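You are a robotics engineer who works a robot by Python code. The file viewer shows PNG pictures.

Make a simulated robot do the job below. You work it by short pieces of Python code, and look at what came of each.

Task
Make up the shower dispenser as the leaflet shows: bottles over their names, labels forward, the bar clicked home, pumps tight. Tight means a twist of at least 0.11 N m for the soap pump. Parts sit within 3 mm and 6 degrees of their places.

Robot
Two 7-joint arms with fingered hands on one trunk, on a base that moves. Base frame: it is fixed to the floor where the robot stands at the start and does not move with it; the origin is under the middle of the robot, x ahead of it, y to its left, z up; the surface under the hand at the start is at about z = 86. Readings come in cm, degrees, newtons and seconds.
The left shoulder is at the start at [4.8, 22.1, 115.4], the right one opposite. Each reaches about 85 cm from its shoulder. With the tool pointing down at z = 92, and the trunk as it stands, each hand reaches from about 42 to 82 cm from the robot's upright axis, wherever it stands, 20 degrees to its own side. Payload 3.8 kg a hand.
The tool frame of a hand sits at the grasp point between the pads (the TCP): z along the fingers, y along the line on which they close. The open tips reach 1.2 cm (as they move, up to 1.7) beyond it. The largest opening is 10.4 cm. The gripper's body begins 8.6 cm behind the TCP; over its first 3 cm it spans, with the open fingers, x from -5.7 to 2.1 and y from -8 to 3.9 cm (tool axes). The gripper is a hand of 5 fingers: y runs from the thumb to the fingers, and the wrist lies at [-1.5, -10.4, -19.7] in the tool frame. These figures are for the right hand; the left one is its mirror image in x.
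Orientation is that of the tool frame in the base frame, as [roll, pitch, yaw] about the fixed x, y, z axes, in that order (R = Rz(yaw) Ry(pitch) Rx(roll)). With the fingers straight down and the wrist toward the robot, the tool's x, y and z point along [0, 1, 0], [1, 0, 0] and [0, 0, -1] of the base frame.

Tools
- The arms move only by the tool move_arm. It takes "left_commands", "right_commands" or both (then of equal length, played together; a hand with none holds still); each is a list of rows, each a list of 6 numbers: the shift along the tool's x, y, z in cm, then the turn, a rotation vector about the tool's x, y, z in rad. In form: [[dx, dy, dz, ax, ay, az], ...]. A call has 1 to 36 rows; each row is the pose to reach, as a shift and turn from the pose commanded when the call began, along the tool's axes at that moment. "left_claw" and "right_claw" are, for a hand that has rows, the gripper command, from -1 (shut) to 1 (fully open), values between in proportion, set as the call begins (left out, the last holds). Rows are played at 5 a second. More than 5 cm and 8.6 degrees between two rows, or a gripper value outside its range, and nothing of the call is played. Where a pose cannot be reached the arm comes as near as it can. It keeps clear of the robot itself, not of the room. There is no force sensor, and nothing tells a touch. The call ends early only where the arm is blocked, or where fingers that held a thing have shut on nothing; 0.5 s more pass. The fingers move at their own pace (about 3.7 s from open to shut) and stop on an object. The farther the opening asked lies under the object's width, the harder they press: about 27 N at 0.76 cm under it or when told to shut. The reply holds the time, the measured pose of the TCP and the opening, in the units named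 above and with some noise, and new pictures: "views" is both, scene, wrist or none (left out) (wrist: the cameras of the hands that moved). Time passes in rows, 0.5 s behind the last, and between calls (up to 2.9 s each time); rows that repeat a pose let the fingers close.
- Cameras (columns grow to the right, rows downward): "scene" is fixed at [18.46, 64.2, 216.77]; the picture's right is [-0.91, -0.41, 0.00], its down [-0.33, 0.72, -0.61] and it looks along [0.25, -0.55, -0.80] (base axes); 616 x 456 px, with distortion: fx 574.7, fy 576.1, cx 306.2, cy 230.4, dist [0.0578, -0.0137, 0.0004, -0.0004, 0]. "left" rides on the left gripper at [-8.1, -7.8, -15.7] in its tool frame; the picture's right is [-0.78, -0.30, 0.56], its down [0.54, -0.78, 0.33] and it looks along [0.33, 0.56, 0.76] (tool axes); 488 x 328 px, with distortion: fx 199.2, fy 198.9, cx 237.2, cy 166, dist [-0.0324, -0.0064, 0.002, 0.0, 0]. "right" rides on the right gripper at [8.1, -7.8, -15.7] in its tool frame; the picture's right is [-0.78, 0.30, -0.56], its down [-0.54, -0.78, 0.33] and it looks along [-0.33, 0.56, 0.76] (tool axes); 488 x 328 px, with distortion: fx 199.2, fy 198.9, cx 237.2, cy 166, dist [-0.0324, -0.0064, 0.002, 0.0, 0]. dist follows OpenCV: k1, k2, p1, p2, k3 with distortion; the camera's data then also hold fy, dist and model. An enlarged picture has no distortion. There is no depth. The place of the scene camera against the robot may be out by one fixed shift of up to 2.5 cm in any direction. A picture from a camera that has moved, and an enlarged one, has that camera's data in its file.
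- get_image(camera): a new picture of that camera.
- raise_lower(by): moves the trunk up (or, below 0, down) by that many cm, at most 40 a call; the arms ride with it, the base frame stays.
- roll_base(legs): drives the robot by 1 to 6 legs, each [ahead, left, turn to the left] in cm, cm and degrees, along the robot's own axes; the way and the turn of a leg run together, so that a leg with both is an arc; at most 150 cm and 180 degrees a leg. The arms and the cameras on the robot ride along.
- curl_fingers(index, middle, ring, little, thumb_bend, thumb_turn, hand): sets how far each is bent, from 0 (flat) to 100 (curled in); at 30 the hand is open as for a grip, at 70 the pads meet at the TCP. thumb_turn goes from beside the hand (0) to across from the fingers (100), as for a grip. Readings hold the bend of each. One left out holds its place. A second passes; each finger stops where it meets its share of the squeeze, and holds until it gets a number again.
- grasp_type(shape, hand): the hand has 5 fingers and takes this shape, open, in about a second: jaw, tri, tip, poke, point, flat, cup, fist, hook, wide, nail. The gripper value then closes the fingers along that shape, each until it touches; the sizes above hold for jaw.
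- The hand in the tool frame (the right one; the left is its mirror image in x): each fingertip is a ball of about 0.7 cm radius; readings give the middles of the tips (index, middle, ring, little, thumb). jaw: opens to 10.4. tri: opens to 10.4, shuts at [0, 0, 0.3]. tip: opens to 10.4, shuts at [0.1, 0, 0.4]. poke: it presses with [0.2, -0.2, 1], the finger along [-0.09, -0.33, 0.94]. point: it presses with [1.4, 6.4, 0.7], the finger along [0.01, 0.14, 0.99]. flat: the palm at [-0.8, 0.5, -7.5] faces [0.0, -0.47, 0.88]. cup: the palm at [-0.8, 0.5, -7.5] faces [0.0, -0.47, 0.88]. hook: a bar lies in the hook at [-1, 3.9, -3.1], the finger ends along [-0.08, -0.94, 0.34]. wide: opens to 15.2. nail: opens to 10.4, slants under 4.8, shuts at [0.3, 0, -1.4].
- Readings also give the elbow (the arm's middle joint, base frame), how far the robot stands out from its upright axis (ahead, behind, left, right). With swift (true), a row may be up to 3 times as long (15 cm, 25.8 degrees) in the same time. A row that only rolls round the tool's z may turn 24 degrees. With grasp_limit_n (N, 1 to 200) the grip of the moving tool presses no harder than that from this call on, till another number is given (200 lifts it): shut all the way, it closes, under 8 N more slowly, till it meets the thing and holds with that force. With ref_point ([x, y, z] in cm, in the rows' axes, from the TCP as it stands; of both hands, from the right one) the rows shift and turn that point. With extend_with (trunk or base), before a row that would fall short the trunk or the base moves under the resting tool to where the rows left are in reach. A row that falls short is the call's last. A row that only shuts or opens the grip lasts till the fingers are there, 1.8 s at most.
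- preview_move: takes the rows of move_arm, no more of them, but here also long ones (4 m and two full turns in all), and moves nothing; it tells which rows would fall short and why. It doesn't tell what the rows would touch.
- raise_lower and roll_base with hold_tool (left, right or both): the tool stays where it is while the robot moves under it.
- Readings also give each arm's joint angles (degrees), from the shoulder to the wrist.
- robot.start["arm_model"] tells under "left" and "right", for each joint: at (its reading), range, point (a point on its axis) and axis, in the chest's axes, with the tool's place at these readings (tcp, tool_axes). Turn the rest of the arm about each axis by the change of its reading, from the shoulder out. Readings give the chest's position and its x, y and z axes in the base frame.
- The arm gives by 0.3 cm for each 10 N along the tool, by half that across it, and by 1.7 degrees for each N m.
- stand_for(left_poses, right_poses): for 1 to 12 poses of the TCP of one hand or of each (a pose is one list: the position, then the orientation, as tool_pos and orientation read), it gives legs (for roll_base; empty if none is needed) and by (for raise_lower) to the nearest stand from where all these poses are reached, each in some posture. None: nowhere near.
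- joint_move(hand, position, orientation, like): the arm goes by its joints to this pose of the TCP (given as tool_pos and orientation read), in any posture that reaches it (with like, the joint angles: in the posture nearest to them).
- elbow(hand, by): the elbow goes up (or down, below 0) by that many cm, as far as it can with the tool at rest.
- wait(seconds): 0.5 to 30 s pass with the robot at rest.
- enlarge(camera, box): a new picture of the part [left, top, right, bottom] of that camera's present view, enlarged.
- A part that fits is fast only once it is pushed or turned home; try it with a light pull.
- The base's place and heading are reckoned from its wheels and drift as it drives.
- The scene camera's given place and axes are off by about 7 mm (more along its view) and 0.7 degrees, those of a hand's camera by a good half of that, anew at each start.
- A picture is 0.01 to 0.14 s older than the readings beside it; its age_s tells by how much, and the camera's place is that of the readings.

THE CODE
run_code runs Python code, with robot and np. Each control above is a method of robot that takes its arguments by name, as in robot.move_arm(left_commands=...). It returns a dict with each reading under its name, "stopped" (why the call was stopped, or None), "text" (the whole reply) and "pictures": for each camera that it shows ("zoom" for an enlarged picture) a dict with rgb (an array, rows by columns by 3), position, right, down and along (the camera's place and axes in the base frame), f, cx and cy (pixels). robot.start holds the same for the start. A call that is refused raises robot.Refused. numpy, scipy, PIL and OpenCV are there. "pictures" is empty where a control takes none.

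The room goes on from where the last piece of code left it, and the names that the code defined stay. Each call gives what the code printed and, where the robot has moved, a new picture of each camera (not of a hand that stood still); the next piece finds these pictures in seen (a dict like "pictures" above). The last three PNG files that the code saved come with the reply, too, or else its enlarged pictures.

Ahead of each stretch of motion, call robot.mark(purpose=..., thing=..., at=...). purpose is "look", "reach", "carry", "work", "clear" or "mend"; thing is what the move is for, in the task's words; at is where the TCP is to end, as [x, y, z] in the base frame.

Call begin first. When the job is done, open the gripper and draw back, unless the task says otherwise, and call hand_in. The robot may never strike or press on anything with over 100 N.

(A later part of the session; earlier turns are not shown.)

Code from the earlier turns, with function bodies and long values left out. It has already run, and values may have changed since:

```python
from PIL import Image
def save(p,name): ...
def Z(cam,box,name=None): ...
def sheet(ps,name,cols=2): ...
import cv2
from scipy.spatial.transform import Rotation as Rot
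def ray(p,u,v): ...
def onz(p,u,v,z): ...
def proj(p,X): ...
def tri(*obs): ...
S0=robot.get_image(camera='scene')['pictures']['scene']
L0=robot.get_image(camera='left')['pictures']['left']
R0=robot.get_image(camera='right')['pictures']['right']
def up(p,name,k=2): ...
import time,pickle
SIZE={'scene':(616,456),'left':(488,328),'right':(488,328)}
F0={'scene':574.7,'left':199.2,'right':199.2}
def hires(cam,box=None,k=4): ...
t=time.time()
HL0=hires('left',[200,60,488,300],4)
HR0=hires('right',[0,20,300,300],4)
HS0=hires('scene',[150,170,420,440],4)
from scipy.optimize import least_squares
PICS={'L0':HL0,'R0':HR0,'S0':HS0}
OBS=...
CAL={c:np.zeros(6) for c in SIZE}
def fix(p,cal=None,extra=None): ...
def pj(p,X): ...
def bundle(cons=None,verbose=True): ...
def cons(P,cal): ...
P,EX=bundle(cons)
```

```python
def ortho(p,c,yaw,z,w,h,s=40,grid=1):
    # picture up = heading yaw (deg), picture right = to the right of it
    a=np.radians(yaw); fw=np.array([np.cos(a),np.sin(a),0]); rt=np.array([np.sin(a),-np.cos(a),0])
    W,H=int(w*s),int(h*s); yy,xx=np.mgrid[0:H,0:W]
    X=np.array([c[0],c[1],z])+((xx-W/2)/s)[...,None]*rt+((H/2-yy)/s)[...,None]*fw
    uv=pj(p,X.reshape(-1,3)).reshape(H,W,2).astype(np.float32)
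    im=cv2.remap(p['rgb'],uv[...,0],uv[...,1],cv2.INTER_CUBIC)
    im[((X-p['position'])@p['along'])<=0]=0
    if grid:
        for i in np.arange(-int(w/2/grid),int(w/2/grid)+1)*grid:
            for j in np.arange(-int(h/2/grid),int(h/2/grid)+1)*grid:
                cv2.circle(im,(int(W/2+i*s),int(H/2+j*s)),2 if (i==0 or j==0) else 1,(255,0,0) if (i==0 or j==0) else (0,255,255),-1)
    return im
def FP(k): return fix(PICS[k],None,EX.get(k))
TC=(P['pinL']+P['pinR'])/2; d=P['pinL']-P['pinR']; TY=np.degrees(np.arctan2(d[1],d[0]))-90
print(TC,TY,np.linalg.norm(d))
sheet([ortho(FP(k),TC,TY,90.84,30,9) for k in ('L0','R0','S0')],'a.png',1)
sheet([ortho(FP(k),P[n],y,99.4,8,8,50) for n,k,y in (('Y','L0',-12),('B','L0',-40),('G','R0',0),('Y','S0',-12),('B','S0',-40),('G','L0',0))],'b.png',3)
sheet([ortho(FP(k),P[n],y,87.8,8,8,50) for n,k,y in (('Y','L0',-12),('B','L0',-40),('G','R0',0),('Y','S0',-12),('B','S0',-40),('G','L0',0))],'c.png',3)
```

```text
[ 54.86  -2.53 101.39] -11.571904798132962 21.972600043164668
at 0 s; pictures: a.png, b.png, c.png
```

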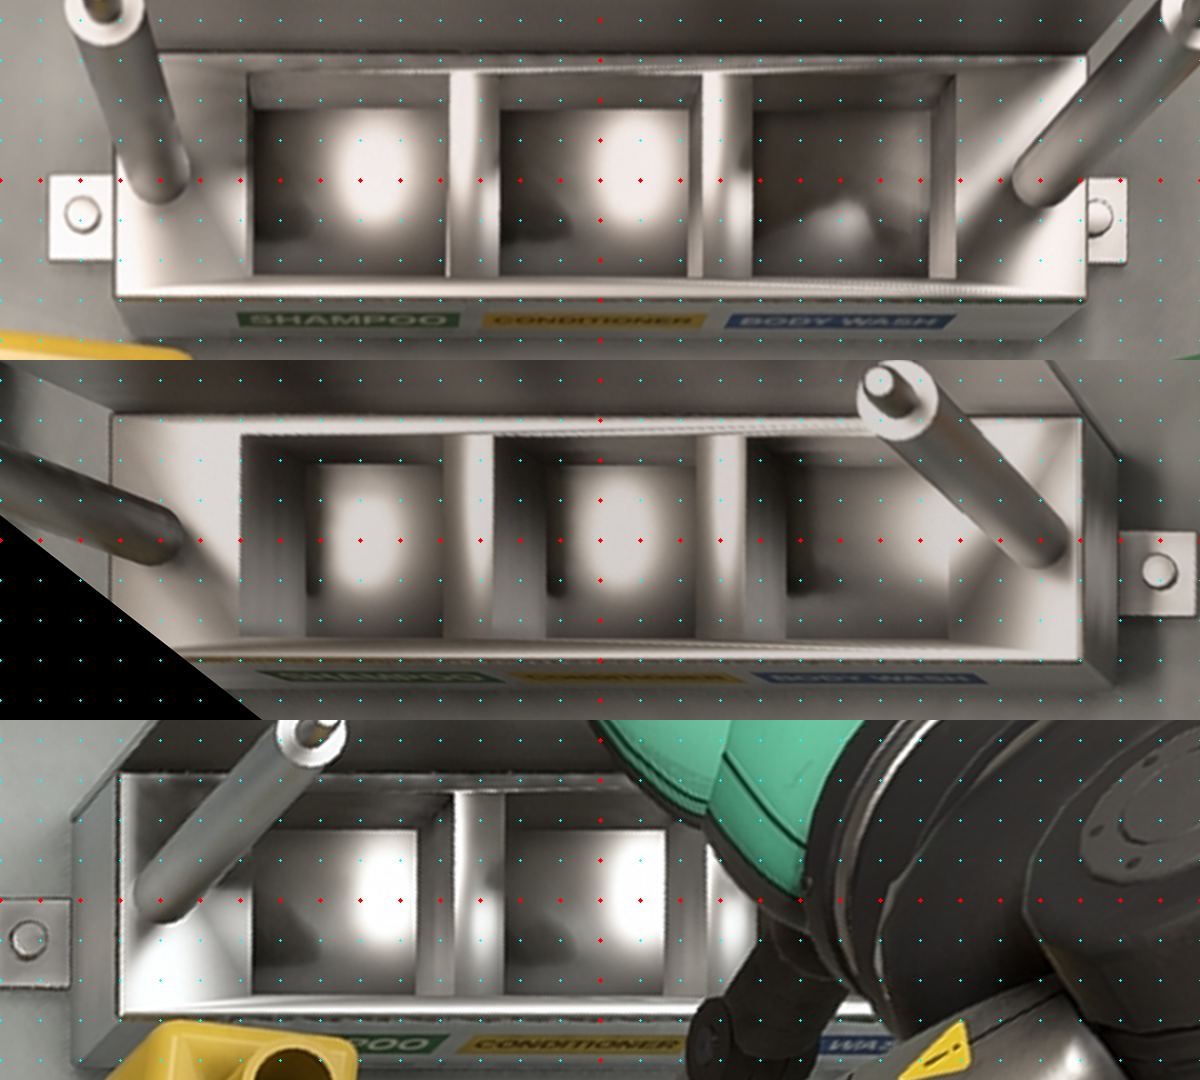

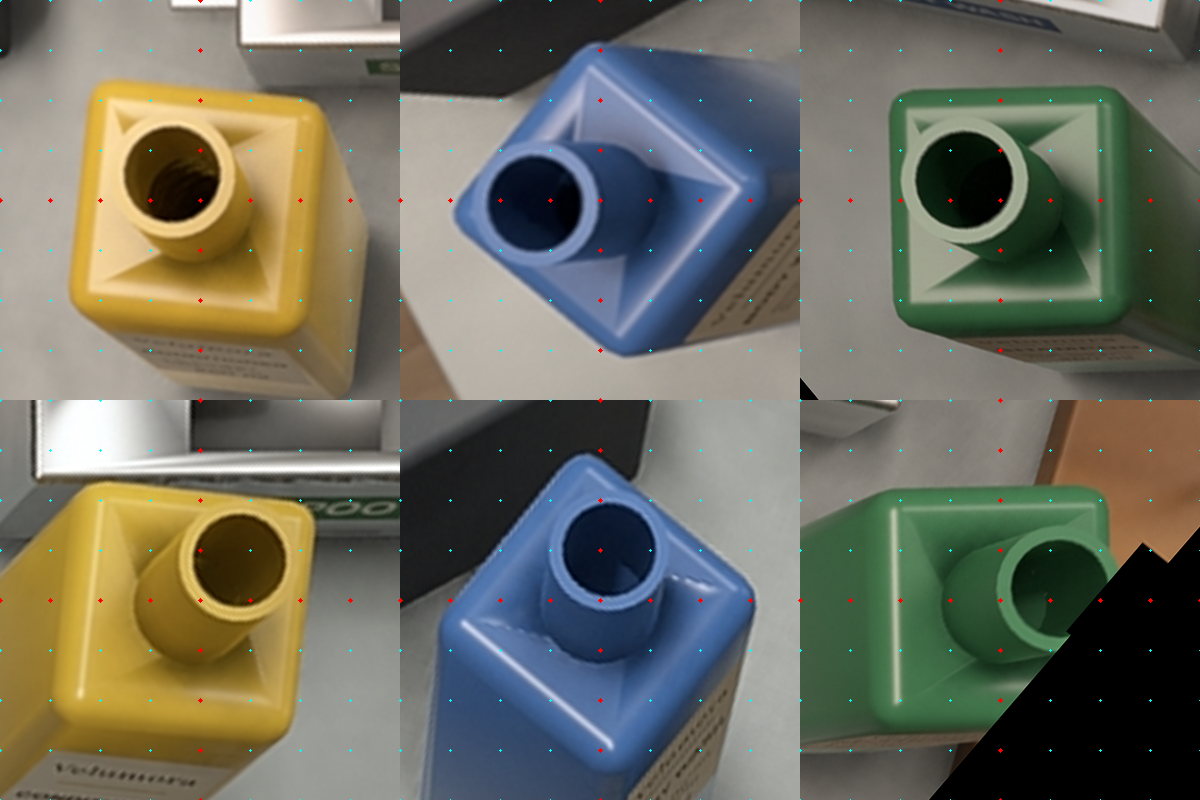

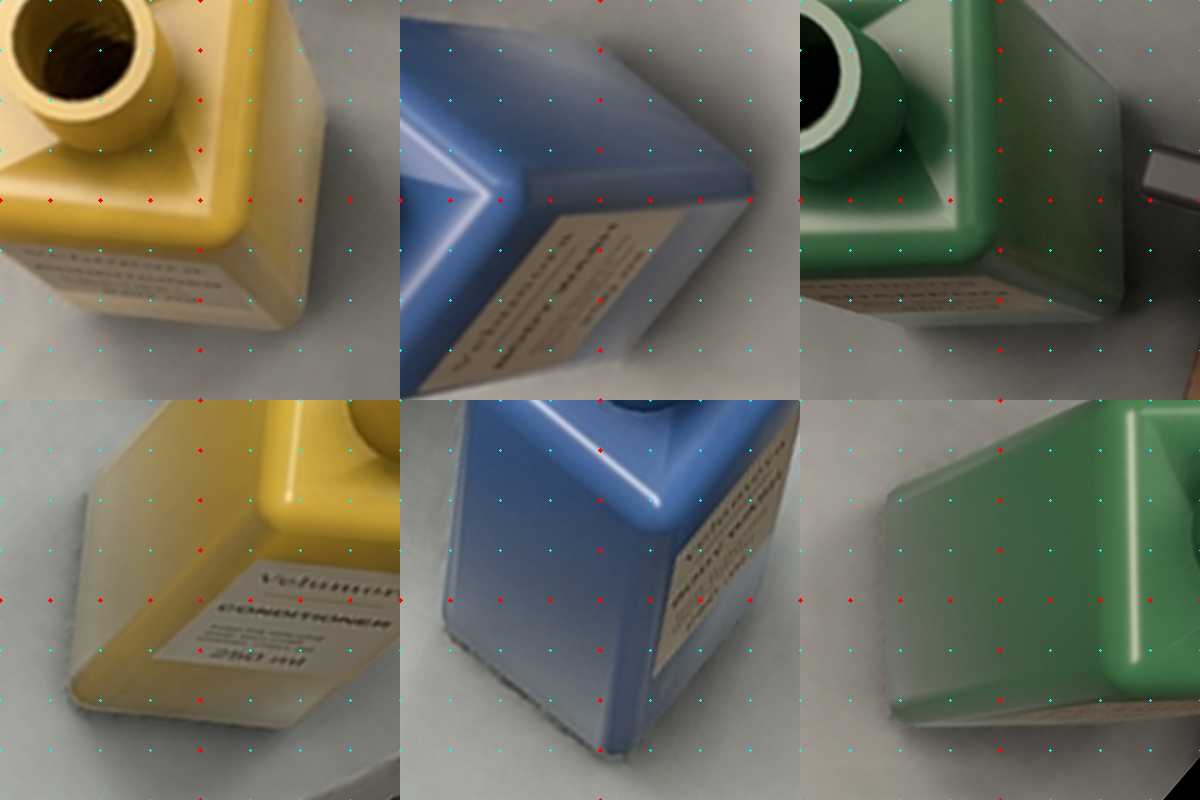

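```python
AM=robot.start['arm_model']; ST=dict(robot.start)
def fk(side,q,pts=False):
    m=AM[side]; R=np.eye(3); t=np.zeros(3); out=[]
    for a,p,q0,qi in zip(m['axis'],m['point'],m['at'],q):
        a=np.array(a)/np.linalg.norm(a); p=np.array(p); out.append(R@p+t)
        Ri=Rot.from_rotvec(a*np.radians(qi-q0)).as_matrix()
        t=t+R@(p-Ri@p); R=R@Ri
    res=(R@np.array(m['tcp'])+t, R@np.array(m['tool_axes']).T)
    return res+(np.array(out),) if pts else res
def chest(st=None):
    st=st or ST; return np.array(st['chest position']),np.array(st['chest axes']).T
def Rd(h,tilt=0,roll=0):
    # tool z down, tool y along heading h; tilt>0 leans the fingers forward
    return (Rot.from_euler('xyz',[180,0,90+h],degrees=True)*Rot.from_euler('xy',[-tilt,roll],degrees=True)).as_matrix()
def ik(side,pos,R,q0,ch=None,margin=2):
    cp,cR=ch or chest(); p=cR.T@(np.array(pos)-cp); Rc=cR.T@R; rg=np.array(AM[side]['range'])
    lo,hi=rg[:,0]+margin,rg[:,1]-margin; q0=np.clip(q0,lo+1e-3,hi-1e-3)
    def f(q):
        a,b=fk(side,q); return np.concatenate([a-p,30*Rot.from_matrix(b@Rc.T).as_rotvec(),0.002*(q-q0)])
    s=least_squares(f,q0,bounds=(lo,hi),max_nfev=40)
    return s.x,np.linalg.norm(s.fun[:6])
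def meas(side,st=None):
    st=st or ST; return np.array(st[side+'_tool_pos']),Rot.from_euler('xyz',st[side+'_orientation'],degrees=True).as_matrix()
CMD={s:meas(s) for s in ('left','right')}
def rel(side,poses):
    p0,R0_=CMD[side]
    return [[float(v) for v in np.concatenate([R0_.T@(np.array(p)-p0),Rot.from_matrix(R0_.T@R).as_rotvec()])] for p,R in poses]
def prev(side,poses):
    r=robot.preview_move(**{side+'_commands':rel(side,poses)}); return r['text']
UU=np.array([-np.sin(np.radians(TY)),np.cos(np.radians(TY)),0]); NN=np.array([np.cos(np.radians(TY)),np.sin(np.radians(TY)),0])
def at(p,z): return np.array([p[0],p[1],z])
PK={'G':TC+6.3*UU,'Y':TC.copy(),'B':TC-6.3*UU}
print(PK)
print(prev('left',[(at(P['B'],108),Rd(0)),(at(P['B'],101.4),Rd(0)),(at(P['B'],117),Rd(0)),(at(PK['Y'],117),Rd(-20)),(at(PK['B'],106),Rd(-22.6)),(at(PK['B'],102),Rd(-22.6))]))
print(prev('right',[(at(P['G'],108),Rd(20)),(at(P['G'],101.4),Rd(20)),(at(P['G'],107),Rd(20)),(at(PK['G'],107),Rd(8)),(at(PK['G'],102),Rd(8))]))
for side in ('left','right'):
  for n in 'GYB':
    q=np.array(ST[side+'_joint angles']); h0=-20 if side=='left' else 20
    q,e=ik(side,at(PK[n],104),Rd(h0),q); out=[]
    for sg in (-1,1):
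        qq=q.copy(); h=h0
        while abs(h)<270:
            q2,e=ik(side,at(PK[n],104),Rd(h+sg*10),qq)
            if e>0.1: break
            h+=sg*10; qq=q2
        out.append((h,qq.round()))
    print(side,n,q.round(),out)
```

```text
{'G': array([ 56.12,   3.65, 101.39]), 'Y': array([ 54.86,  -2.53, 101.39]), 'B': array([ 53.6 ,  -8.7 , 101.39])}
every row is in reach
left fingertips at the last pose, as now bent (base frame): [[58.6, -11.5, 101.7], [59.4, -9.9, 101.6], [60.1, -8.4, 102.0], [60.4, -6.9, 103.9], [48.1, -6.4, 101.8]]
every row is in reach
right fingertips at the last pose, as now bent (base frame): [[61.8, 5.1, 101.7], [62.2, 3.5, 101.6], [62.4, 1.8, 102.0], [62.4, 0.3, 103.9], [50.3, 2.9, 101.8]]
left G [ 88.  32. -65.  99.  60. -83.  41.] [(-140, array([ 106.,   -2.,  -91.,   18.,  129., -113., -110.])), (100, array([ 122.,  -11., -125.,   43.,  113., -113.,  140.]))]
left Y [ 90.  23. -68.  96.  57. -85.  47.] [(-130, array([  96.,   -2.,  -58.,   34.,  100., -108.,  -87.])), (90, array([ 120.,  -18., -121.,   39.,  108., -113.,  135.]))]
left B [ 93.  13. -71.  91.  55. -86.  52.] [(-130, array([  99.,  -13.,  -58.,   22.,   99., -105.,  -88.])), (70, array([ 115.,  -20., -103.,   42.,   85., -113.,  125.]))]
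right G [  86.   18.  -63.   91. -128.   88. -136.] [(-80, array([ 116.,  -17., -110.,   39.,  -88.,  113.,  -53.])), (50, array([  89.,   22.,  -65.,   86., -106.,   74., -170.]))]
right Y [  80.   27.  -55.  101. -128.   91. -140.] [(-110, array([ 125.,  -19., -144.,   37.,  -45.,  113.,  -36.])), (40, array([  81.,   30.,  -56.,   98., -114.,   82., -162.]))]
right B [  79.   39.  -54.  108. -121.   88. -142.] [(-120, array([ 127.,   -4., -134.,   53.,  -51.,  113.,  -23.])), (40, array([  80.,   42.,  -55.,  104., -108.,   80., -165.]))]
at 0 s; pictures: scene
```

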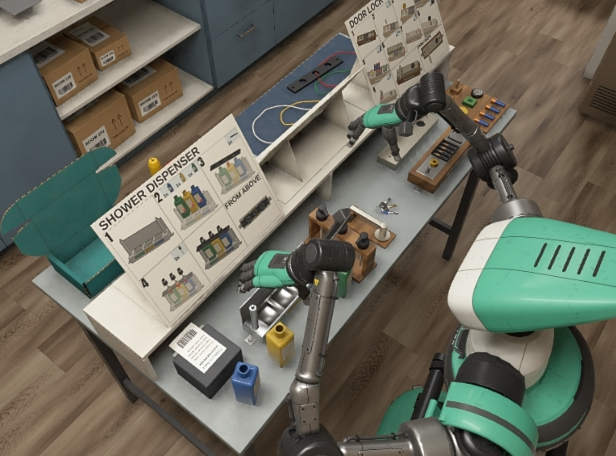

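```python
from scipy.spatial.transform import Slerp
from scipy.ndimage import gaussian_filter1d
def path(start,wps,vs=3.5,vr=7.5,blend=1.5,n=None,ease=True):
    ps=[np.array(start[0],float)]+[np.array(w[0],float) for w in wps]; Rs=[start[1]]+[w[1] for w in wps]
    seg=[max(np.linalg.norm(ps[i+1]-ps[i])/vs,np.degrees(Rot.from_matrix(Rs[i].T@Rs[i+1]).magnitude())/vr,1e-3) for i in range(len(wps))]
    t=np.concatenate([[0],np.cumsum(seg)]); T=t[-1]; M=600; tt=np.linspace(0,T,M)
    Pp=np.stack([np.interp(tt,t,[p[k] for p in ps]) for k in range(3)],1)
    Q=Slerp(t,Rot.from_matrix(Rs))(np.clip(tt,0,T)).as_quat()
    for i in range(1,M):
        if Q[i]@Q[i-1]<0: Q[i]*=-1
    if len(wps)>1 and blend>0:
        sg=blend/vs/T*M/2
        def sm(A):
            E=np.concatenate([2*A[0]-A[:0:-1],A,2*A[-1]-A[-2::-1]]); return gaussian_filter1d(E,sg,axis=0,truncate=2.5)[M-1:2*M-1]
        Pp=sm(Pp); Q=sm(Q)
    if n is None: n=int(np.ceil(T))+(2 if ease and T>1 else 0)
    w=np.ones(n)
    if ease and n>=4: w[0]=w[-1]=0.35; w[1]=w[-2]=0.75
    s=np.cumsum(w)/w.sum()*(M-1)
    out=[]
    for x in s:
        i=min(int(x),M-2); a=x-i
        out.append((Pp[i]*(1-a)+Pp[i+1]*a,Rot.from_quat(Q[i]*(1-a)+Q[i+1]*a).as_matrix()))
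    out[-1]=(ps[-1],Rs[-1]); return out
def claw(gap): return float(np.clip(gap/10.4*2-1,-1,1))
def head(R): return np.degrees(np.arctan2(R[1,1],R[0,1]))
def show(sides=('left','right')):
    for s in sides:
        p,R=meas(s); print(s,'pos',p,'cmd',CMD[s][0],'ori',ST[s+'_orientation'],'rot err',np.degrees(Rot.from_matrix(R@CMD[s][1].T).as_rotvec()),'gap',ST[s+'_finger_gap'],'\n  bend',ST[s+'_bend'],'tips',ST[s+'_fingertips'],'\n  q',ST[s+'_joint angles'],'elbow',ST[s+'_elbow'])
    print('t',ST['time_s'],'stopped',ST['stopped'],'base',ST['robot x, y, heading'],'chest',ST['chest position'])
def upd(r):
    ST.update(r); return r
def play(L=None,R=None,lg=None,rg=None,quiet=False,**kw):
    a=dict(kw)
    for s,ps,g in (('left',L,lg),('right',R,rg)):
        if ps is not None:
            a[s+'_commands']=rel(s,ps)
            if g is not None: a[s+'_claw']=claw(g)
    r=upd(robot.move_arm(**a)); sides=[]
    for s,ps in (('left',L),('right',R)):
        if ps is not None:
            sides.append(s); CMD[s]=ps[-1] if not r['stopped'] else meas(s)
    if r['stopped']: print(r['text'])
    if not quiet: show(sides)
    return r
def go(side,wps,gap=None,vs=3.5,vr=7.5,blend=1.5,n=None,ease=True,**kw):
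    ps=path(CMD[side],wps,vs,vr,blend,n,ease)
    return play(L=ps,lg=gap,**kw) if side=='left' else play(R=ps,rg=gap,**kw)
def mark(pu,th,p): robot.mark(purpose=pu,thing=th,at=[round(float(v),1) for v in p])
mark('reach','blue body wash bottle',at(P['B'],101.4))
r=upd(robot.grasp_type(shape='tri',hand='left')); show(['left'])
r=go('left',[(at(P['B'],109),Rd(0)),(at(P['B'],105.5),Rd(0))],gap=5.0)
print(r['text'])
PICS['L1']=hires('left',[150,40,488,300],4); PICS['S1']=hires('scene',[150,170,420,440],4)
save(PICS['L1'],'a.png'); save(PICS['S1'],'b.png')
```

```text
left pos [ 46.65  14.31 124.31] cmd [ 46.66  14.32 124.3 ] ori [180.0, 0.1, 90.1] rot err [ 0.  -0.1  0. ] gap 10.23 
  bend [31.0, 30.0, 92.0, 92.0, 30.0, 97.0] tips [[-0.85, 5.81, 0.34], [0.96, 5.87, 0.39], [2.52, -0.7, -4.95], [3.53, -0.88, -5.5], [-0.02, -5.88, 0.27]] 
  q [108.1, 38.8, -50.6, 104.1, 73.8, -115.2, 54.6] elbow [28.44, 38.62, 121.6]
t 0.9 stopped None base [-0.24, -0.36, 0.1] chest [0.89, -0.02, 115.84]
left pos [ 51.36  22.46 105.25] cmd [ 51.38  22.46 105.5 ] ori [-179.9, 0.1, 90.1] rot err [-0.1  0.1  0.1] gap 4.87 
  bend [51.0, 51.0, 95.0, 96.0, 52.0, 100.0] tips [[-0.78, 3.23, 0.32], [0.88, 3.13, 0.4], [2.55, -0.76, -5.56], [3.75, -0.78, -6.16], [0.09, -3.31, 0.24]] 
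  q [87.9, 63.5, -62.1, 117.1, 66.1, -85.5, 49.7] elbow [20.33, 47.07, 114.36]
t 3.3 stopped None base [-0.24, -0.36, 0.1] chest [0.87, 0.08, 115.87]
time_s: 3.3
left_tool_pos: [51.36, 22.46, 105.25]
left_orientation: [-179.9, 0.1, 90.1]
left_finger_gap: 4.87
left_shape: tri
left_bend: [51.0, 51.0, 95.0, 96.0, 52.0, 100.0]
left_fingertips: [[-0.78, 3.23, 0.32], [0.88, 3.13, 0.4], [2.55, -0.76, -5.56], [3.75, -0.78, -6.16], [0.09, -3.31, 0.24]]
left_joint angles: [87.9, 63.5, -62.1, 117.1, 66.1, -85.5, 49.7]
left_elbow: [20.33, 47.07, 114.36]
right_tool_pos: [45.18, -31.71, 120.47]
right_orientation: [180.0, 0.0, 90.0]
right_finger_gap: 10.38
right_shape: jaw
right_bend: [30.0, 30.0, 30.0, 30.0, 30.0, 97.0]
right_fingertips: [[0.63, 5.86, 0.25], [-1.11, 5.91, 0.37], [-2.82, 5.89, 0.01], [-4.3, 5.64, -1.9], [-0.04, -5.88, 0.2]]
right_joint angles: [84.6, 62.9, -27.5, 110.3, -104.8, 111.1, -147.2]
right_elbow: [19.65, -47.6, 114.83]
left joints allow a turn about the tool's z of: [190.0, -150.0]
trunk travel left (down, up): [-23.2, 22.5]
robot x, y, heading: [-0.24, -0.36, 0.1]
stands out: [58.0, 39.1, 54.5, 55.3]
chest position: [0.87, 0.08, 115.87]
chest axes: [[0.9912, 0.0, -0.1322], [0.0, 1.0, 0.0], [0.1322, 0.0, 0.9912]]
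at 3 s; pictures: scene, left, a.png, b.png
```

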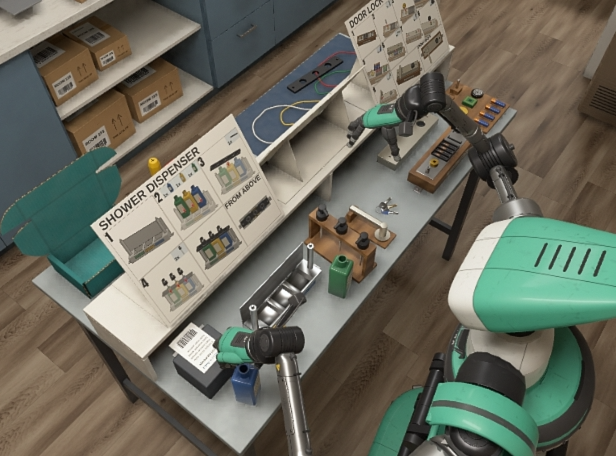

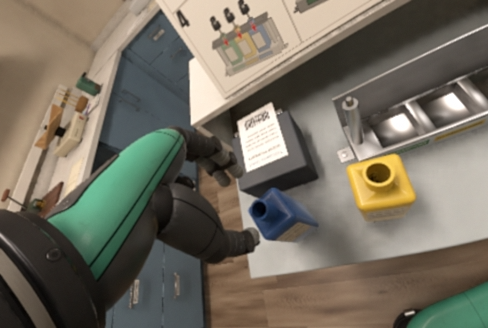

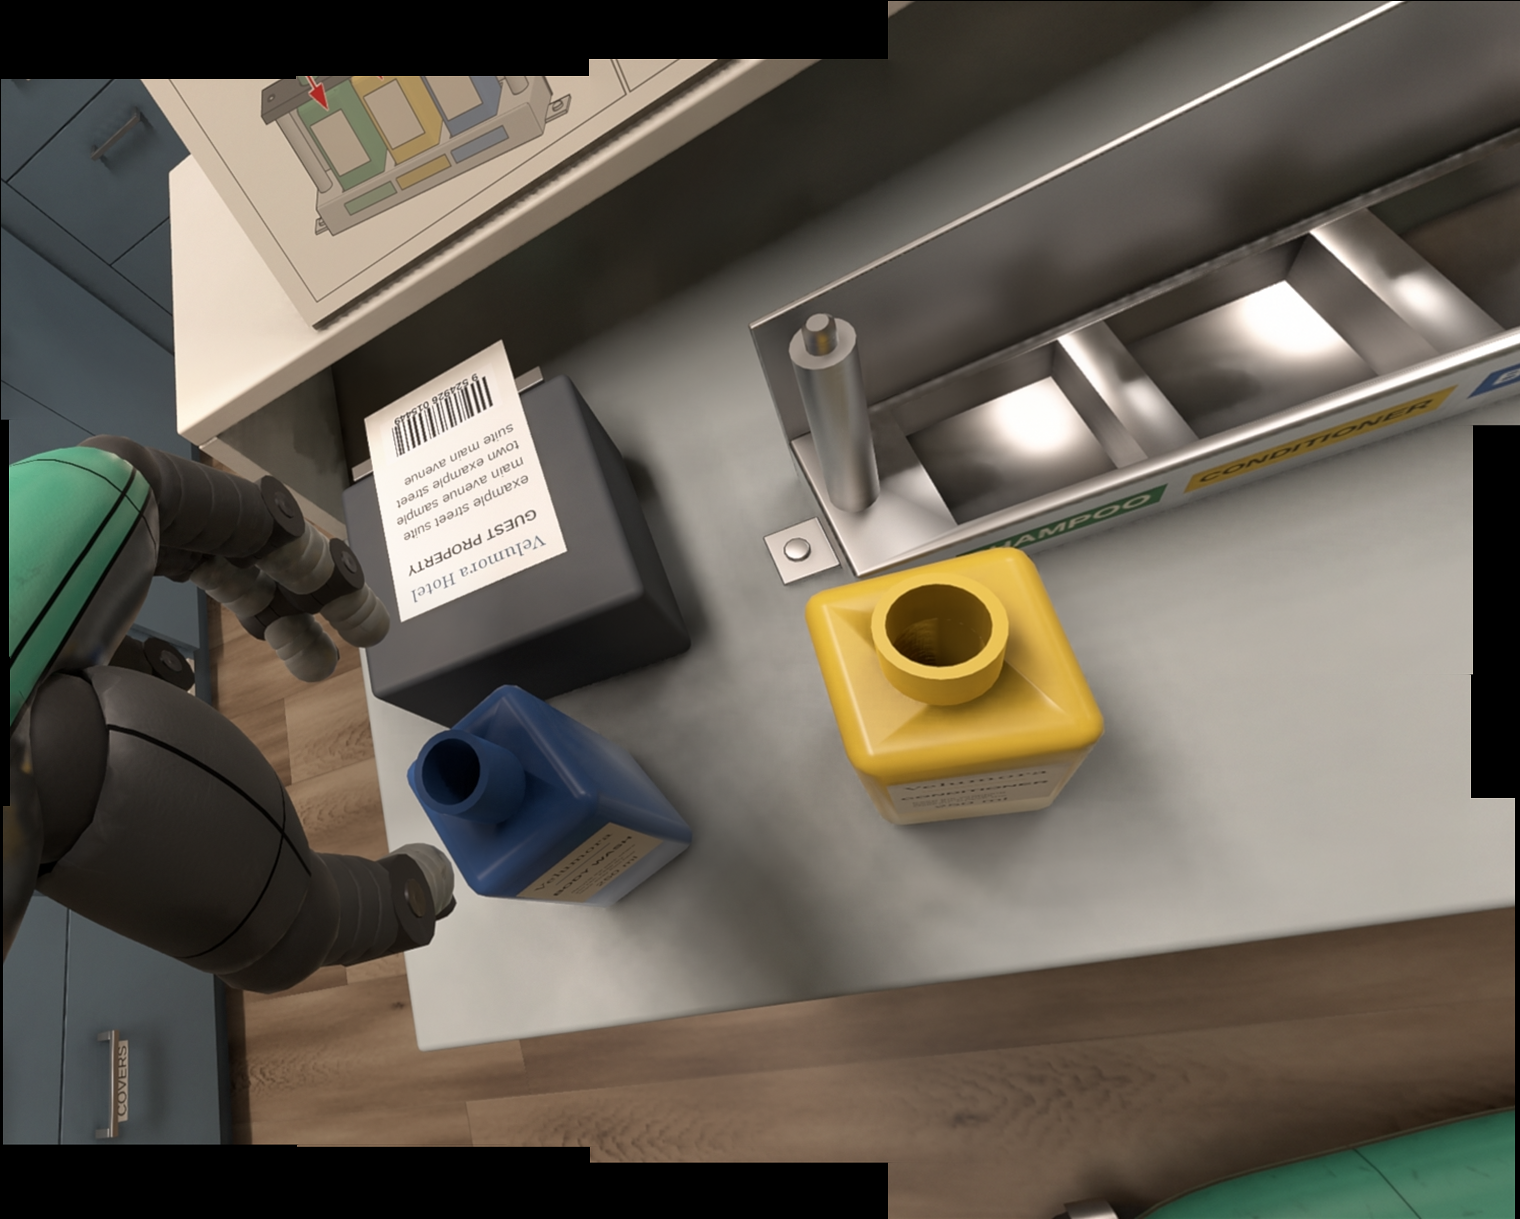

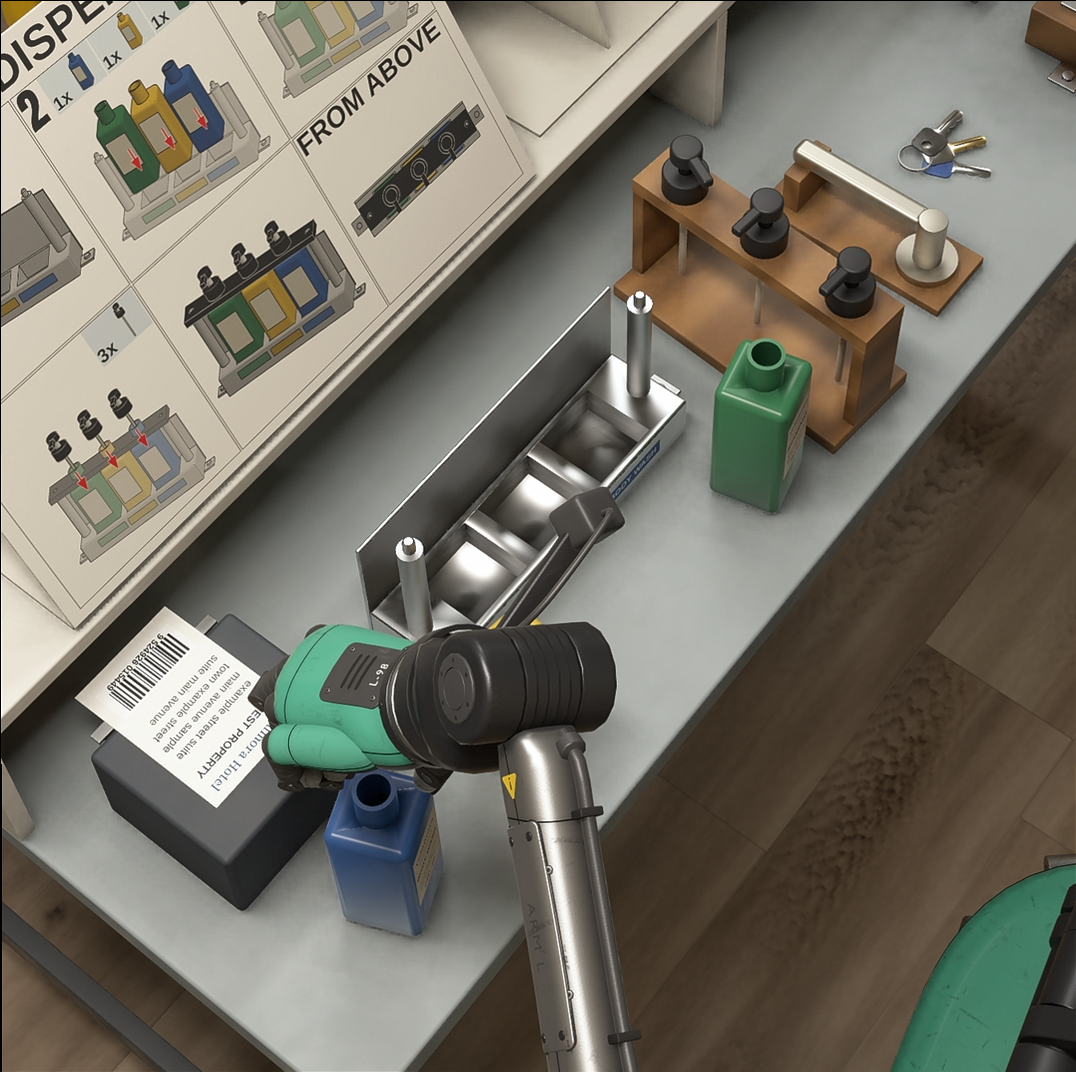

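```python
del PICS['S1']
def add(k,**d):
    for n,uv in d.items(): OBS.setdefault(n,{})[k]=uv
add('L1',pinL=(818,323),scrL=(797,548),bpL=(752,327),Y=(939.5,625.5),B=(451,772),trFL=(857,575),lf0=(318,301),lf1=(629,92),lab1=(403,620),lab2=(566,550),lab3=(501,341),shL=(178,431),tNL=(419,1048))
add('L0',lab1=(222,613),lab2=(324,578),lab3=(286,429),rk=(1029,234),tube3=(1177,239))
add('S0',pinR=(639,297),bpR=(610,287),G=(766,353),trFR=(685,402),P2=(767,201),lab1=(217,806),lab2=(306,710),lab3=(164,607),rk=(615,285),tube3=(682,273),rk2=(633,178),rk3=(903,307))
add('R0',P2=(679,731),rk3=(476,985))
add('L0',rk2=(1160,71))
def cons(P,cal):
    return [(P[a][2]-P[b][2])/0.05 for a,b in (('pinL','pinR'),('scrL','scrR'),('bpL','bpR'),('Y','B'),('Y','G'),('trFR','trFL'),('P1','P3'),('P1','P2'),('lf0','lf3'),('lf1','lf2'),('lf0','lf1'),('rk2','rk3'))]
P,EX=bundle(cons); print({k:(v[:3],np.degrees(v[3:])) for k,v in EX.items()})
p,R=meas('left'); print(R.T@(PICS['L1']['position']-p))
def draw(p,X,col=(255,0,0),r=3,im=None):
    im=p['rgb'].copy() if im is None else im
    for u,v in pj(p,X): cv2.circle(im,(int(round(u)),int(round(v))),r,col,1,cv2.LINE_AA)
    return im
def tipsW(side):
    p,R=meas(side); return np.array(ST[side+'_fingertips'])@R.T+p
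q=FP('L1'); im=q['rgb'].copy()
for X in tipsW('left'): draw(q,X,r=int(0.7*q['f']/((X-q['position'])@q['along'])),im=im)
Image.fromarray(im[500:1000,150:750]).resize((1200,1000)).save('a.png')
```

```text
scene [ 1.39 -0.33 -1.52] [ 0.04 -0.84 -1.05]
left [-0.3  -0.01 -0.1 ] [-0.08 -0.32  0.41]
right [-0.02  0.18  0.32] [-0.2   0.27 -0.13]
pinL [ 57.55   8.64 100.74] {'L0': [-1.2, -0.2], 'S0': [-0.6, -2.2], 'L1': [0.6, 0.9]}
pinR [ 52.96 -13.25 100.74] {'L0': [-0.5, 0.5], 'R0': [0.0, 0.2], 'S0': [0.7, -1.9]}
scrL [58.01 11.01 87.29] {'L0': [-0.0, -0.3], 'S0': [0.6, 0.0], 'L1': [-0.3, -0.0]}
scrR [ 52.42 -15.6   87.29] {'L0': [0.1, 0.4], 'R0': [0.3, -0.2]}
bpL [61.05  9.05 97.57] {'L0': [-0.5, 0.2], 'R0': [0.1, -0.0], 'S0': [0.8, 1.8], 'L1': [0.1, -0.9]}
bpR [ 55.98 -15.06  97.58] {'L0': [0.3, 0.1], 'R0': [0.0, 0.1], 'S0': [-0.8, 0.2]}
Y [ 49.07  11.27 101.06] {'L0': [-0.7, 0.3], 'S0': [0.4, 2.8], 'L1': [0.4, -0.8]}
B [ 51.68  23.19 101.06] {'L0': [-0.9, 0.9], 'S0': [0.1, -0.0], 'L1': [0.4, -0.5]}
G [ 43.94 -12.35 101.06] {'L0': [0.3, 0.0], 'R0': [0.1, -0.1], 'S0': [-0.7, 0.6]}
trFR [ 49.78 -13.73  89.96] {'L0': [-0.2, -0.1], 'R0': [-0.1, 0.4], 'S0': [-0.1, -0.3]}
trFL [54.83 10.34 89.96] {'L0': [-0.4, -0.9], 'S0': [-0.1, -0.5], 'L1': [0.2, 0.8]}
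P1 [ 41.52 -20.84 101.93] {'R0': [-0.1, -0.3], 'S0': [0.5, -0.3]}
P3 [ 54.96 -24.59 101.94] {'R0': [0.4, -0.1], 'S0': [0.1, 0.8]}
hand [ 39.97 -33.32  92.3 ] {'R0': [0.0, -0.1], 'S0': [0.1, 0.0]}
lf3 [ 63.88 -18.46 101.25] {'L0': [-0.5, -0.2], 'R0': [-0.9, 0.7], 'S0': [0.0, -1.8]}
lf2 [ 66.72  -5.42 101.22] {'L0': [0.3, -0.3], 'R0': [-0.3, -0.2], 'S0': [-0.2, 0.0]}
lf1 [ 69.47   7.71 101.24] {'L0': [1.3, -0.1], 'S0': [0.6, -0.8], 'L1': [-1.1, 0.2]}
lf0 [ 72.17  20.79 101.26] {'L0': [1.7, 0.8], 'S0': [-0.9, 0.2], 'L1': [-0.0, -0.2]}
ring [ 44.24 -42.02  87.4 ] {'R0': [0.0, -0.1], 'S0': [0.1, 0.0]}
hb [ 36.46 -35.61  87.43] {'R0': [0.0, 0.3], 'S0': [-0.5, -0.0]}
shelf [ 64.7  -22.57 100.29] {'R0': [0.7, -0.5], 'S0': [0.6, 1.0]}
lab1 [61.28 25.5  94.24] {'L1': [-0.5, 0.1], 'L0': [0.9, -0.1], 'S0': [-0.1, -0.0]}
lab2 [59.7  18.14 94.32] {'L1': [-0.1, 0.8], 'L0': [-0.0, -0.9], 'S0': [0.0, -0.4]}
lab3 [70.98 15.91 94.05] {'L1': [0.1, -0.0], 'L0': [-0.3, -0.2], 'S0': [0.1, 0.2]}
rk [ 58.67 -21.43  88.42] {'L0': [-0.0, -0.0], 'S0': [0.0, 0.0]}
tube3 [ 55.32 -25.43  86.92] {'L0': [0.0, 0.1], 'S0': [-0.1, -0.1]}
P2 [ 48.46 -22.81 101.93] {'S0': [-0.8, -0.5], 'R0': [-0.3, 0.5]}
rk2 [ 58.63 -24.1   97.23] {'S0': [-0.8, 1.2], 'L0': [0.3, -0.3]}
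rk3 [ 38.19 -22.09  97.23] {'S0': [0.8, 0.1], 'R0': [0.0, -0.4]}
{'L0': (array([-0.04,  0.01,  0.01]), array([ 0.03, -0.02,  0.04])), 'R0': (array([-0.  ,  0.  ,  0.01]), array([-0.01,  0.01, -0.01])), 'L1': (array([ 0.03, -0.01, -0.02]), array([-0.03,  0.  , -0.02]))}
[ -7.87  -7.7  -15.88]
at 3 s; pictures: a.png
```

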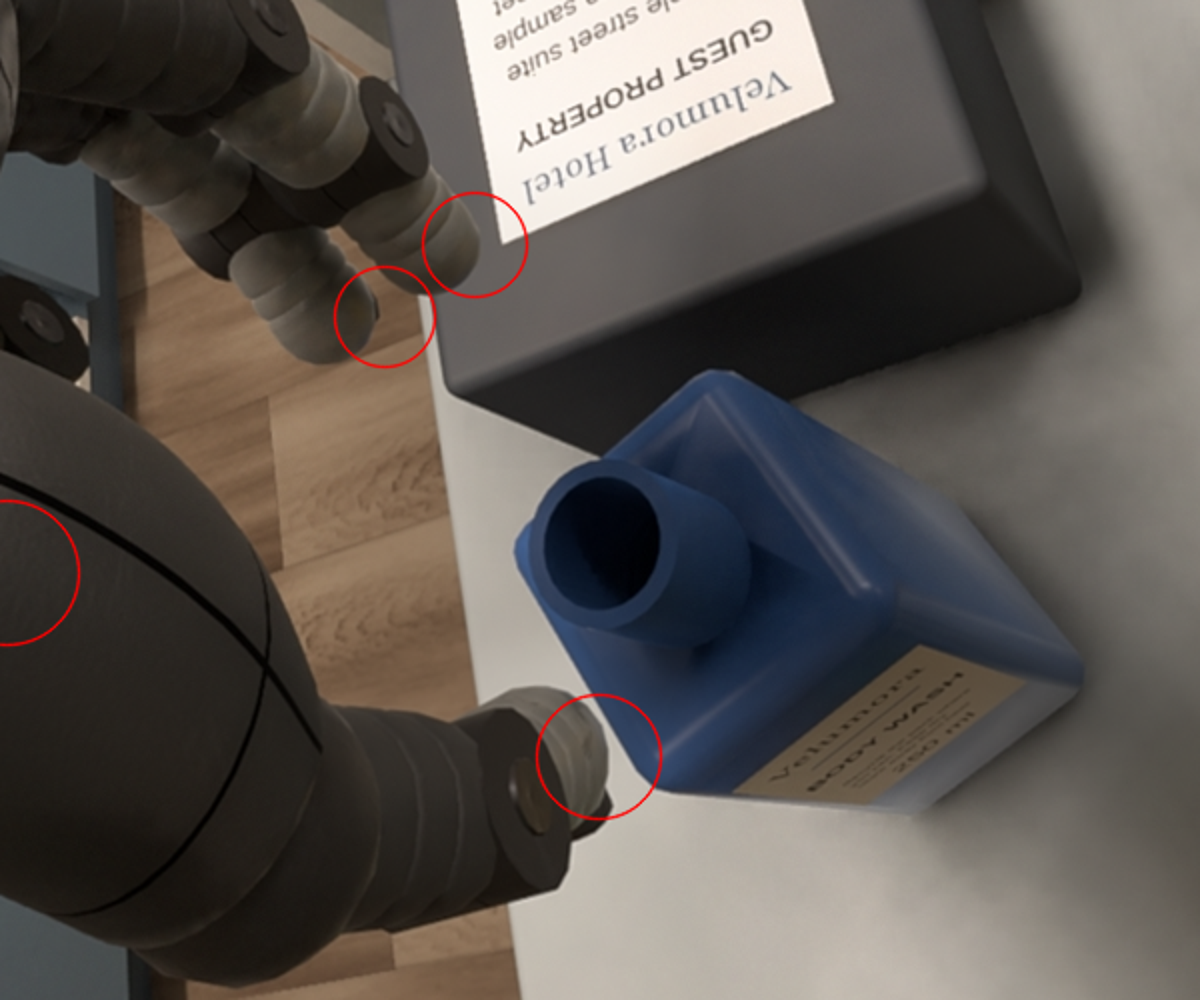

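```python
r=robot.get_image(camera='left'); print(r.keys()); print(r['text']); print(r['pictures']['left']['position'],PICS['L1']['position'],seen['left']['position'])
NOM={'left':(np.array([-8.1,-7.8,-15.7]),None),'right':(np.array([8.1,-7.8,-15.7]),None)}
np.set_printoptions(precision=4)
for s,k in (('left','L0'),('right','R0')):
    p,R=meas(s,robot.start); q=PICS[k]; print(s,R.T@(q['position']-p),'\n',R.T@np.stack([q['right'],q['down'],q['along']],1))
p,R=CMD['left']
for q in (PICS['L1'],r['pictures']['left']): print(R.T@(q['position']-p),'\n',R.T@np.stack([q['right'],q['down'],q['along']],1))
np.set_printoptions(precision=2)
A=hires('left',[190,130,290,270],6); B=hires('right',[180,120,300,290],6)
print(B['position'],HR0['position'])
ims=[]
for s,q in (('left',A),('right',B)):
    p,R=CMD[s]; im=q['rgb'].copy()
    for X in (np.array(ST[s+'_fingertips'])@R.T+p)[[0,1,4]]:
        draw(q,X,r=int(0.7*q['f']/((X-q['position'])@q['along'])),im=im); print(s,pj(q,X))
    ims.append(im)
Image.fromarray(ims[0]).save('a.png');Image.fromarray(ims[1]).save('b.png')
```

```text
dict_keys(['stopped', 'text', 'taken', 'pictures'])
taken
[ 43.7   14.6  121.16] [ 43.7   14.6  121.16] [ 43.7   14.6  121.16]
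left [ -8.0036  -7.9414 -15.7022] 
 [[-0.7761  0.5342  0.3353]
 [-0.295  -0.7773  0.5557]
 [ 0.5574  0.3323  0.7607]]
right [  8.23  -7.75 -15.72] 
 [[-0.7768 -0.5346 -0.333 ]
 [ 0.2972 -0.7773  0.5546]
 [-0.5553  0.3319  0.7626]]
[ -7.8637  -7.6791 -15.66  ] 
 [[-0.7774  0.5334  0.3334]
 [-0.297  -0.7786  0.5529]
 [ 0.5545  0.3308  0.7636]]
[ -7.8637  -7.6791 -15.66  ] 
 [[-0.7774  0.5334  0.3334]
 [-0.297  -0.7786  0.5529]
 [ 0.5545  0.3308  0.7636]]
[ 37.42 -23.48 136.2 ] [ 37.4  -23.48 136.22]
left [[297.08 250.44]]
left [[228.18 305.49]]
left [[383.23 641.01]]
right [[413.27 213.74]]
right [[479.24 264.24]]
right [[215.49 899.29]]
at 3 s; pictures: a.png, b.png
```

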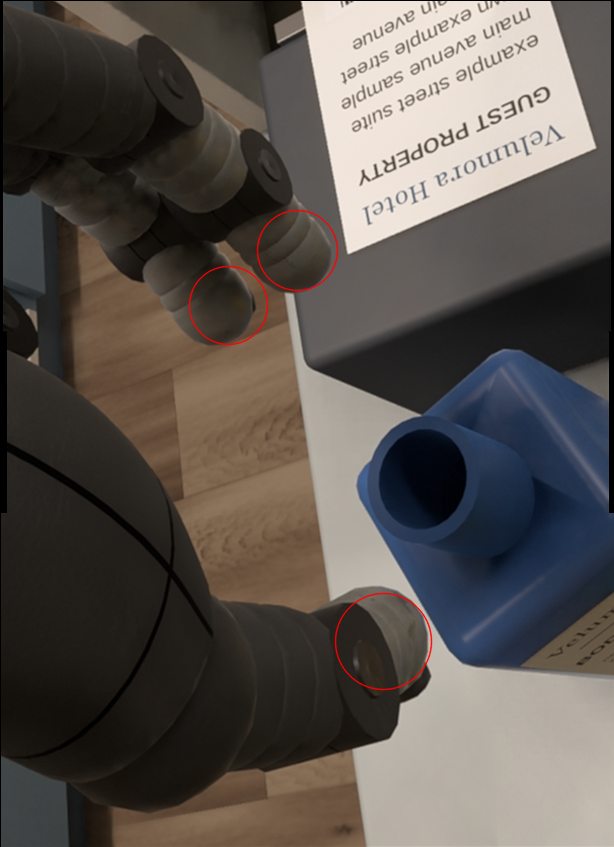

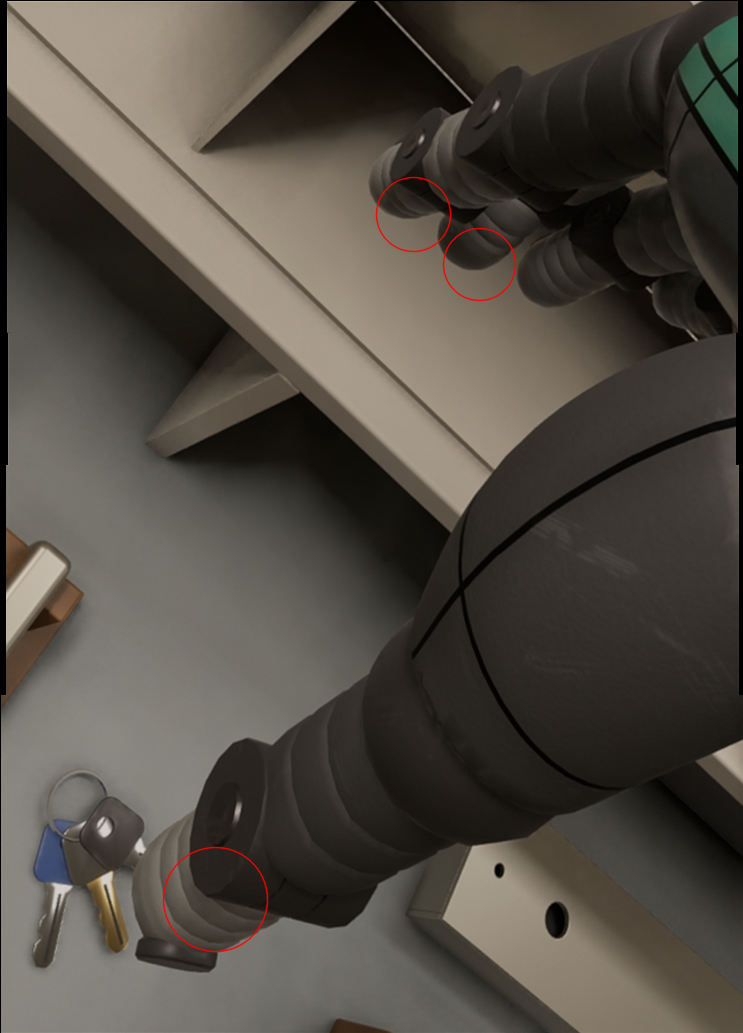

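```python
def orth(M):
    U,_,Vt=np.linalg.svd(M); return U@Vt
NOM={'left':(np.array([-8.1,-7.8,-15.7]),orth(np.array([[-0.7768,-0.297,0.5555],[0.534,-0.7777,0.3317],[0.3335,0.554,0.7627]]).T)),
     'right':(np.array([8.1,-7.8,-15.7]),orth(np.array([[-0.7768,0.297,-0.5555],[-0.534,-0.7777,0.3317],[-0.3335,0.554,0.7627]]).T))}
def intool(q):
    t,Rm=NOM[q['cam']]; o=dict(q); o['position']=t; o['right'],o['down'],o['along']=Rm.T; return o
def toolof(q):
    t,Rm=NOM[q['cam']]; R=orth(np.stack([q['right'],q['down'],q['along']],1))@Rm.T; return q['position']-R@t,R
TIPS=[]
for q,side,uvs in ((A,'left',[(291,252),(214,306),(377,639)]),(B,'right',[(407,181),(474,234),(190,883)])):
    for X,uv in zip(np.array(ST[side+'_fingertips'])[[0,1,4]],uvs): TIPS.append((intool(q),X,np.array(uv)))
cons0=cons
def cons(P,cal):
    r=cons0(P,cal)
    for q,X,uv in TIPS: r+=list((pj(fix(q,cal),X)[0]-uv)/6)
    return r
del OBS['tube3']
P,EX=bundle(cons)
for q,X,uv in TIPS: print(pj(fix(q),X)[0]-uv)
print(toolof(PICS['L1'])[0],toolof(HL0)[0],toolof(HR0)[0])
```

```text
scene [ 1.5  -0.29 -1.11] [ 0.05 -0.84 -1.14]
left [ 0.05 -0.    0.04] [-0.13 -0.29  0.34]
right [0.04 0.35 0.65] [-0.2   0.21 -0.24]
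pinL [ 57.5    8.42 100.44] {'L0': [-1.2, -0.2], 'S0': [-0.6, -2.2], 'L1': [0.6, 0.9]}
pinR [ 52.95 -13.48 100.44] {'L0': [-0.6, 0.5], 'R0': [0.0, 0.2], 'S0': [0.6, -1.9]}
scrL [57.95 10.79 87.  ] {'L0': [-0.0, -0.3], 'S0': [0.6, -0.0], 'L1': [-0.3, 0.0]}
scrR [ 52.4  -15.82  87.  ] {'L0': [0.1, 0.4], 'R0': [0.3, -0.3]}
bpL [61.    8.83 97.26] {'L0': [-0.5, 0.2], 'R0': [0.1, -0.1], 'S0': [0.8, 1.8], 'L1': [0.1, -0.9]}
bpR [ 55.98 -15.28  97.27] {'L0': [0.3, 0.1], 'R0': [0.0, 0.2], 'S0': [-0.8, 0.2]}
Y [ 49.03  11.04 100.76] {'L0': [-0.8, 0.3], 'S0': [0.4, 2.9], 'L1': [0.4, -0.8]}
B [ 51.62  22.95 100.76] {'L0': [-0.9, 0.8], 'S0': [0.2, -0.0], 'L1': [0.4, -0.5]}
G [ 43.93 -12.59 100.77] {'L0': [0.3, -0.1], 'R0': [0.0, -0.1], 'S0': [-0.7, 0.7]}
trFR [ 49.77 -13.96  89.67] {'L0': [-0.2, -0.0], 'R0': [-0.1, 0.3], 'S0': [-0.1, -0.3]}
trFL [54.77 10.11 89.66] {'L0': [-0.4, -0.8], 'S0': [-0.1, -0.5], 'L1': [0.2, 0.8]}
P1 [ 41.53 -21.08 101.63] {'R0': [-0.1, -0.2], 'S0': [0.4, -0.3]}
P3 [ 54.97 -24.81 101.64] {'R0': [0.4, -0.0], 'S0': [0.1, 0.8]}
hand [ 39.99 -33.57  92.02] {'R0': [0.0, -0.1], 'S0': [0.1, 0.0]}
lf3 [ 63.88 -18.67 100.94] {'L0': [-0.5, -0.1], 'R0': [-0.9, 0.8], 'S0': [-0.0, -1.8]}
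lf2 [ 66.7   -5.62 100.91] {'L0': [0.4, -0.3], 'R0': [-0.3, -0.2], 'S0': [-0.2, 0.0]}
lf1 [ 69.42   7.51 100.93] {'L0': [1.3, -0.1], 'S0': [0.6, -0.8], 'L1': [-1.1, 0.2]}
lf0 [ 72.1   20.58 100.95] {'L0': [1.7, 0.8], 'S0': [-0.9, 0.1], 'L1': [-0.1, -0.2]}
ring [ 44.26 -42.27  87.12] {'R0': [0.0, -0.1], 'S0': [0.1, 0.0]}
hb [ 36.47 -35.86  87.16] {'R0': [0.0, 0.3], 'S0': [-0.4, -0.0]}
shelf [ 64.7  -22.78  99.99] {'R0': [0.7, -0.5], 'S0': [0.6, 1.0]}
lab1 [61.2  25.27 93.93] {'L1': [-0.5, 0.1], 'L0': [0.9, -0.1], 'S0': [-0.1, -0.0]}
lab2 [59.64 17.92 94.02] {'L1': [-0.1, 0.8], 'L0': [-0.0, -0.9], 'S0': [0.0, -0.4]}
lab3 [70.92 15.7  93.74] {'L1': [0.1, -0.0], 'L0': [-0.3, -0.2], 'S0': [0.1, 0.2]}
rk [ 58.65 -21.64  88.14] {'L0': [0.0, 0.0], 'S0': [-0.0, -0.0]}
P2 [ 48.47 -23.05 101.63] {'S0': [-0.9, -0.6], 'R0': [-0.3, 0.5]}
rk2 [ 58.63 -24.31  96.95] {'S0': [-0.8, 1.2], 'L0': [0.3, -0.3]}
rk3 [ 38.19 -22.34  96.94] {'S0': [0.8, 0.1], 'R0': [0.0, -0.4]}
[-0.97 -0.21]
[8.32 0.81]
[-1.86  0.31]
[-2.69 -0.03]
[-1.88  0.12]
[ 3.69 -0.57]
[ 51.47  22.7  105.44] [ 46.55  14.45 124.33] [ 45.21 -31.57 120.52]
at 3 s; pictures: none, as the robot has not moved
```

```python
OFF={'left':CMD['left'][0]-toolof(PICS['L1'])[0],'right':CMD['right'][0]-toolof(HR0)[0]}
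print(OFF)
go('left',[(at(P['B'],100.2)+OFF['left'],Rd(0))],gap=3.8,vs=2.5)
def grip(side,gap,lim=None,n=1):
    kw={} if lim is None else dict(grasp_limit_n=lim)
    ps=[CMD[side]]*n
    return play(L=ps,lg=gap,**kw) if side=='left' else play(R=ps,rg=gap,**kw)
grip('left',0,15)
PICS['L2']=hires('left',[150,40,488,300],4); save(PICS['L2'],'a.png'); print(toolof(PICS['L2'])[0])
Z('scene',[210,330,310,410],'b.png')
```

```text
{'left': array([-0.09, -0.23,  0.06]), 'right': array([-0.06, -0.14, -0.02])}
left pos [ 51.51  22.6  100.14] cmd [ 51.52  22.72 100.26] ori [-179.9, 0.1, 90.1] rot err [-0.1  0.1  0.1] gap 3.86 
  bend [56.0, 55.0, 95.0, 96.0, 55.0, 100.0] tips [[-0.83, 2.63, 0.38], [0.86, 2.57, 0.39], [2.55, -0.76, -5.56], [3.57, -0.88, -6.22], [0.02, -2.7, 0.33]] 
  q [81.6, 65.6, -64.5, 119.2, 60.7, -79.3, 51.7] elbow [19.05, 47.77, 112.5]
t 4.7 stopped None base [-0.24, -0.36, 0.1] chest [0.87, 0.08, 115.87]
left pos [ 51.5   22.59 100.15] cmd [ 51.52  22.72 100.26] ori [-179.9, 0.1, 90.1] rot err [-0.1  0.1  0.1] gap 1.47 
  bend [64.0, 65.0, 99.0, 100.0, 64.0, 100.0] tips [[-0.86, 1.33, 0.37], [0.96, 1.39, 0.44], [2.41, -0.72, -6.07], [3.59, -0.76, -6.7], [-0.13, -1.66, 0.34]] 
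  q [81.6, 65.6, -64.5, 119.2, 60.7, -79.3, 51.7] elbow [19.17, 47.57, 112.98]
t 6.7 stopped None base [-0.24, -0.36, 0.1] chest [0.87, 0.07, 115.87]
[ 51.58  22.67 100.2 ]
at 7 s; pictures: scene, left, a.png, b.png
```

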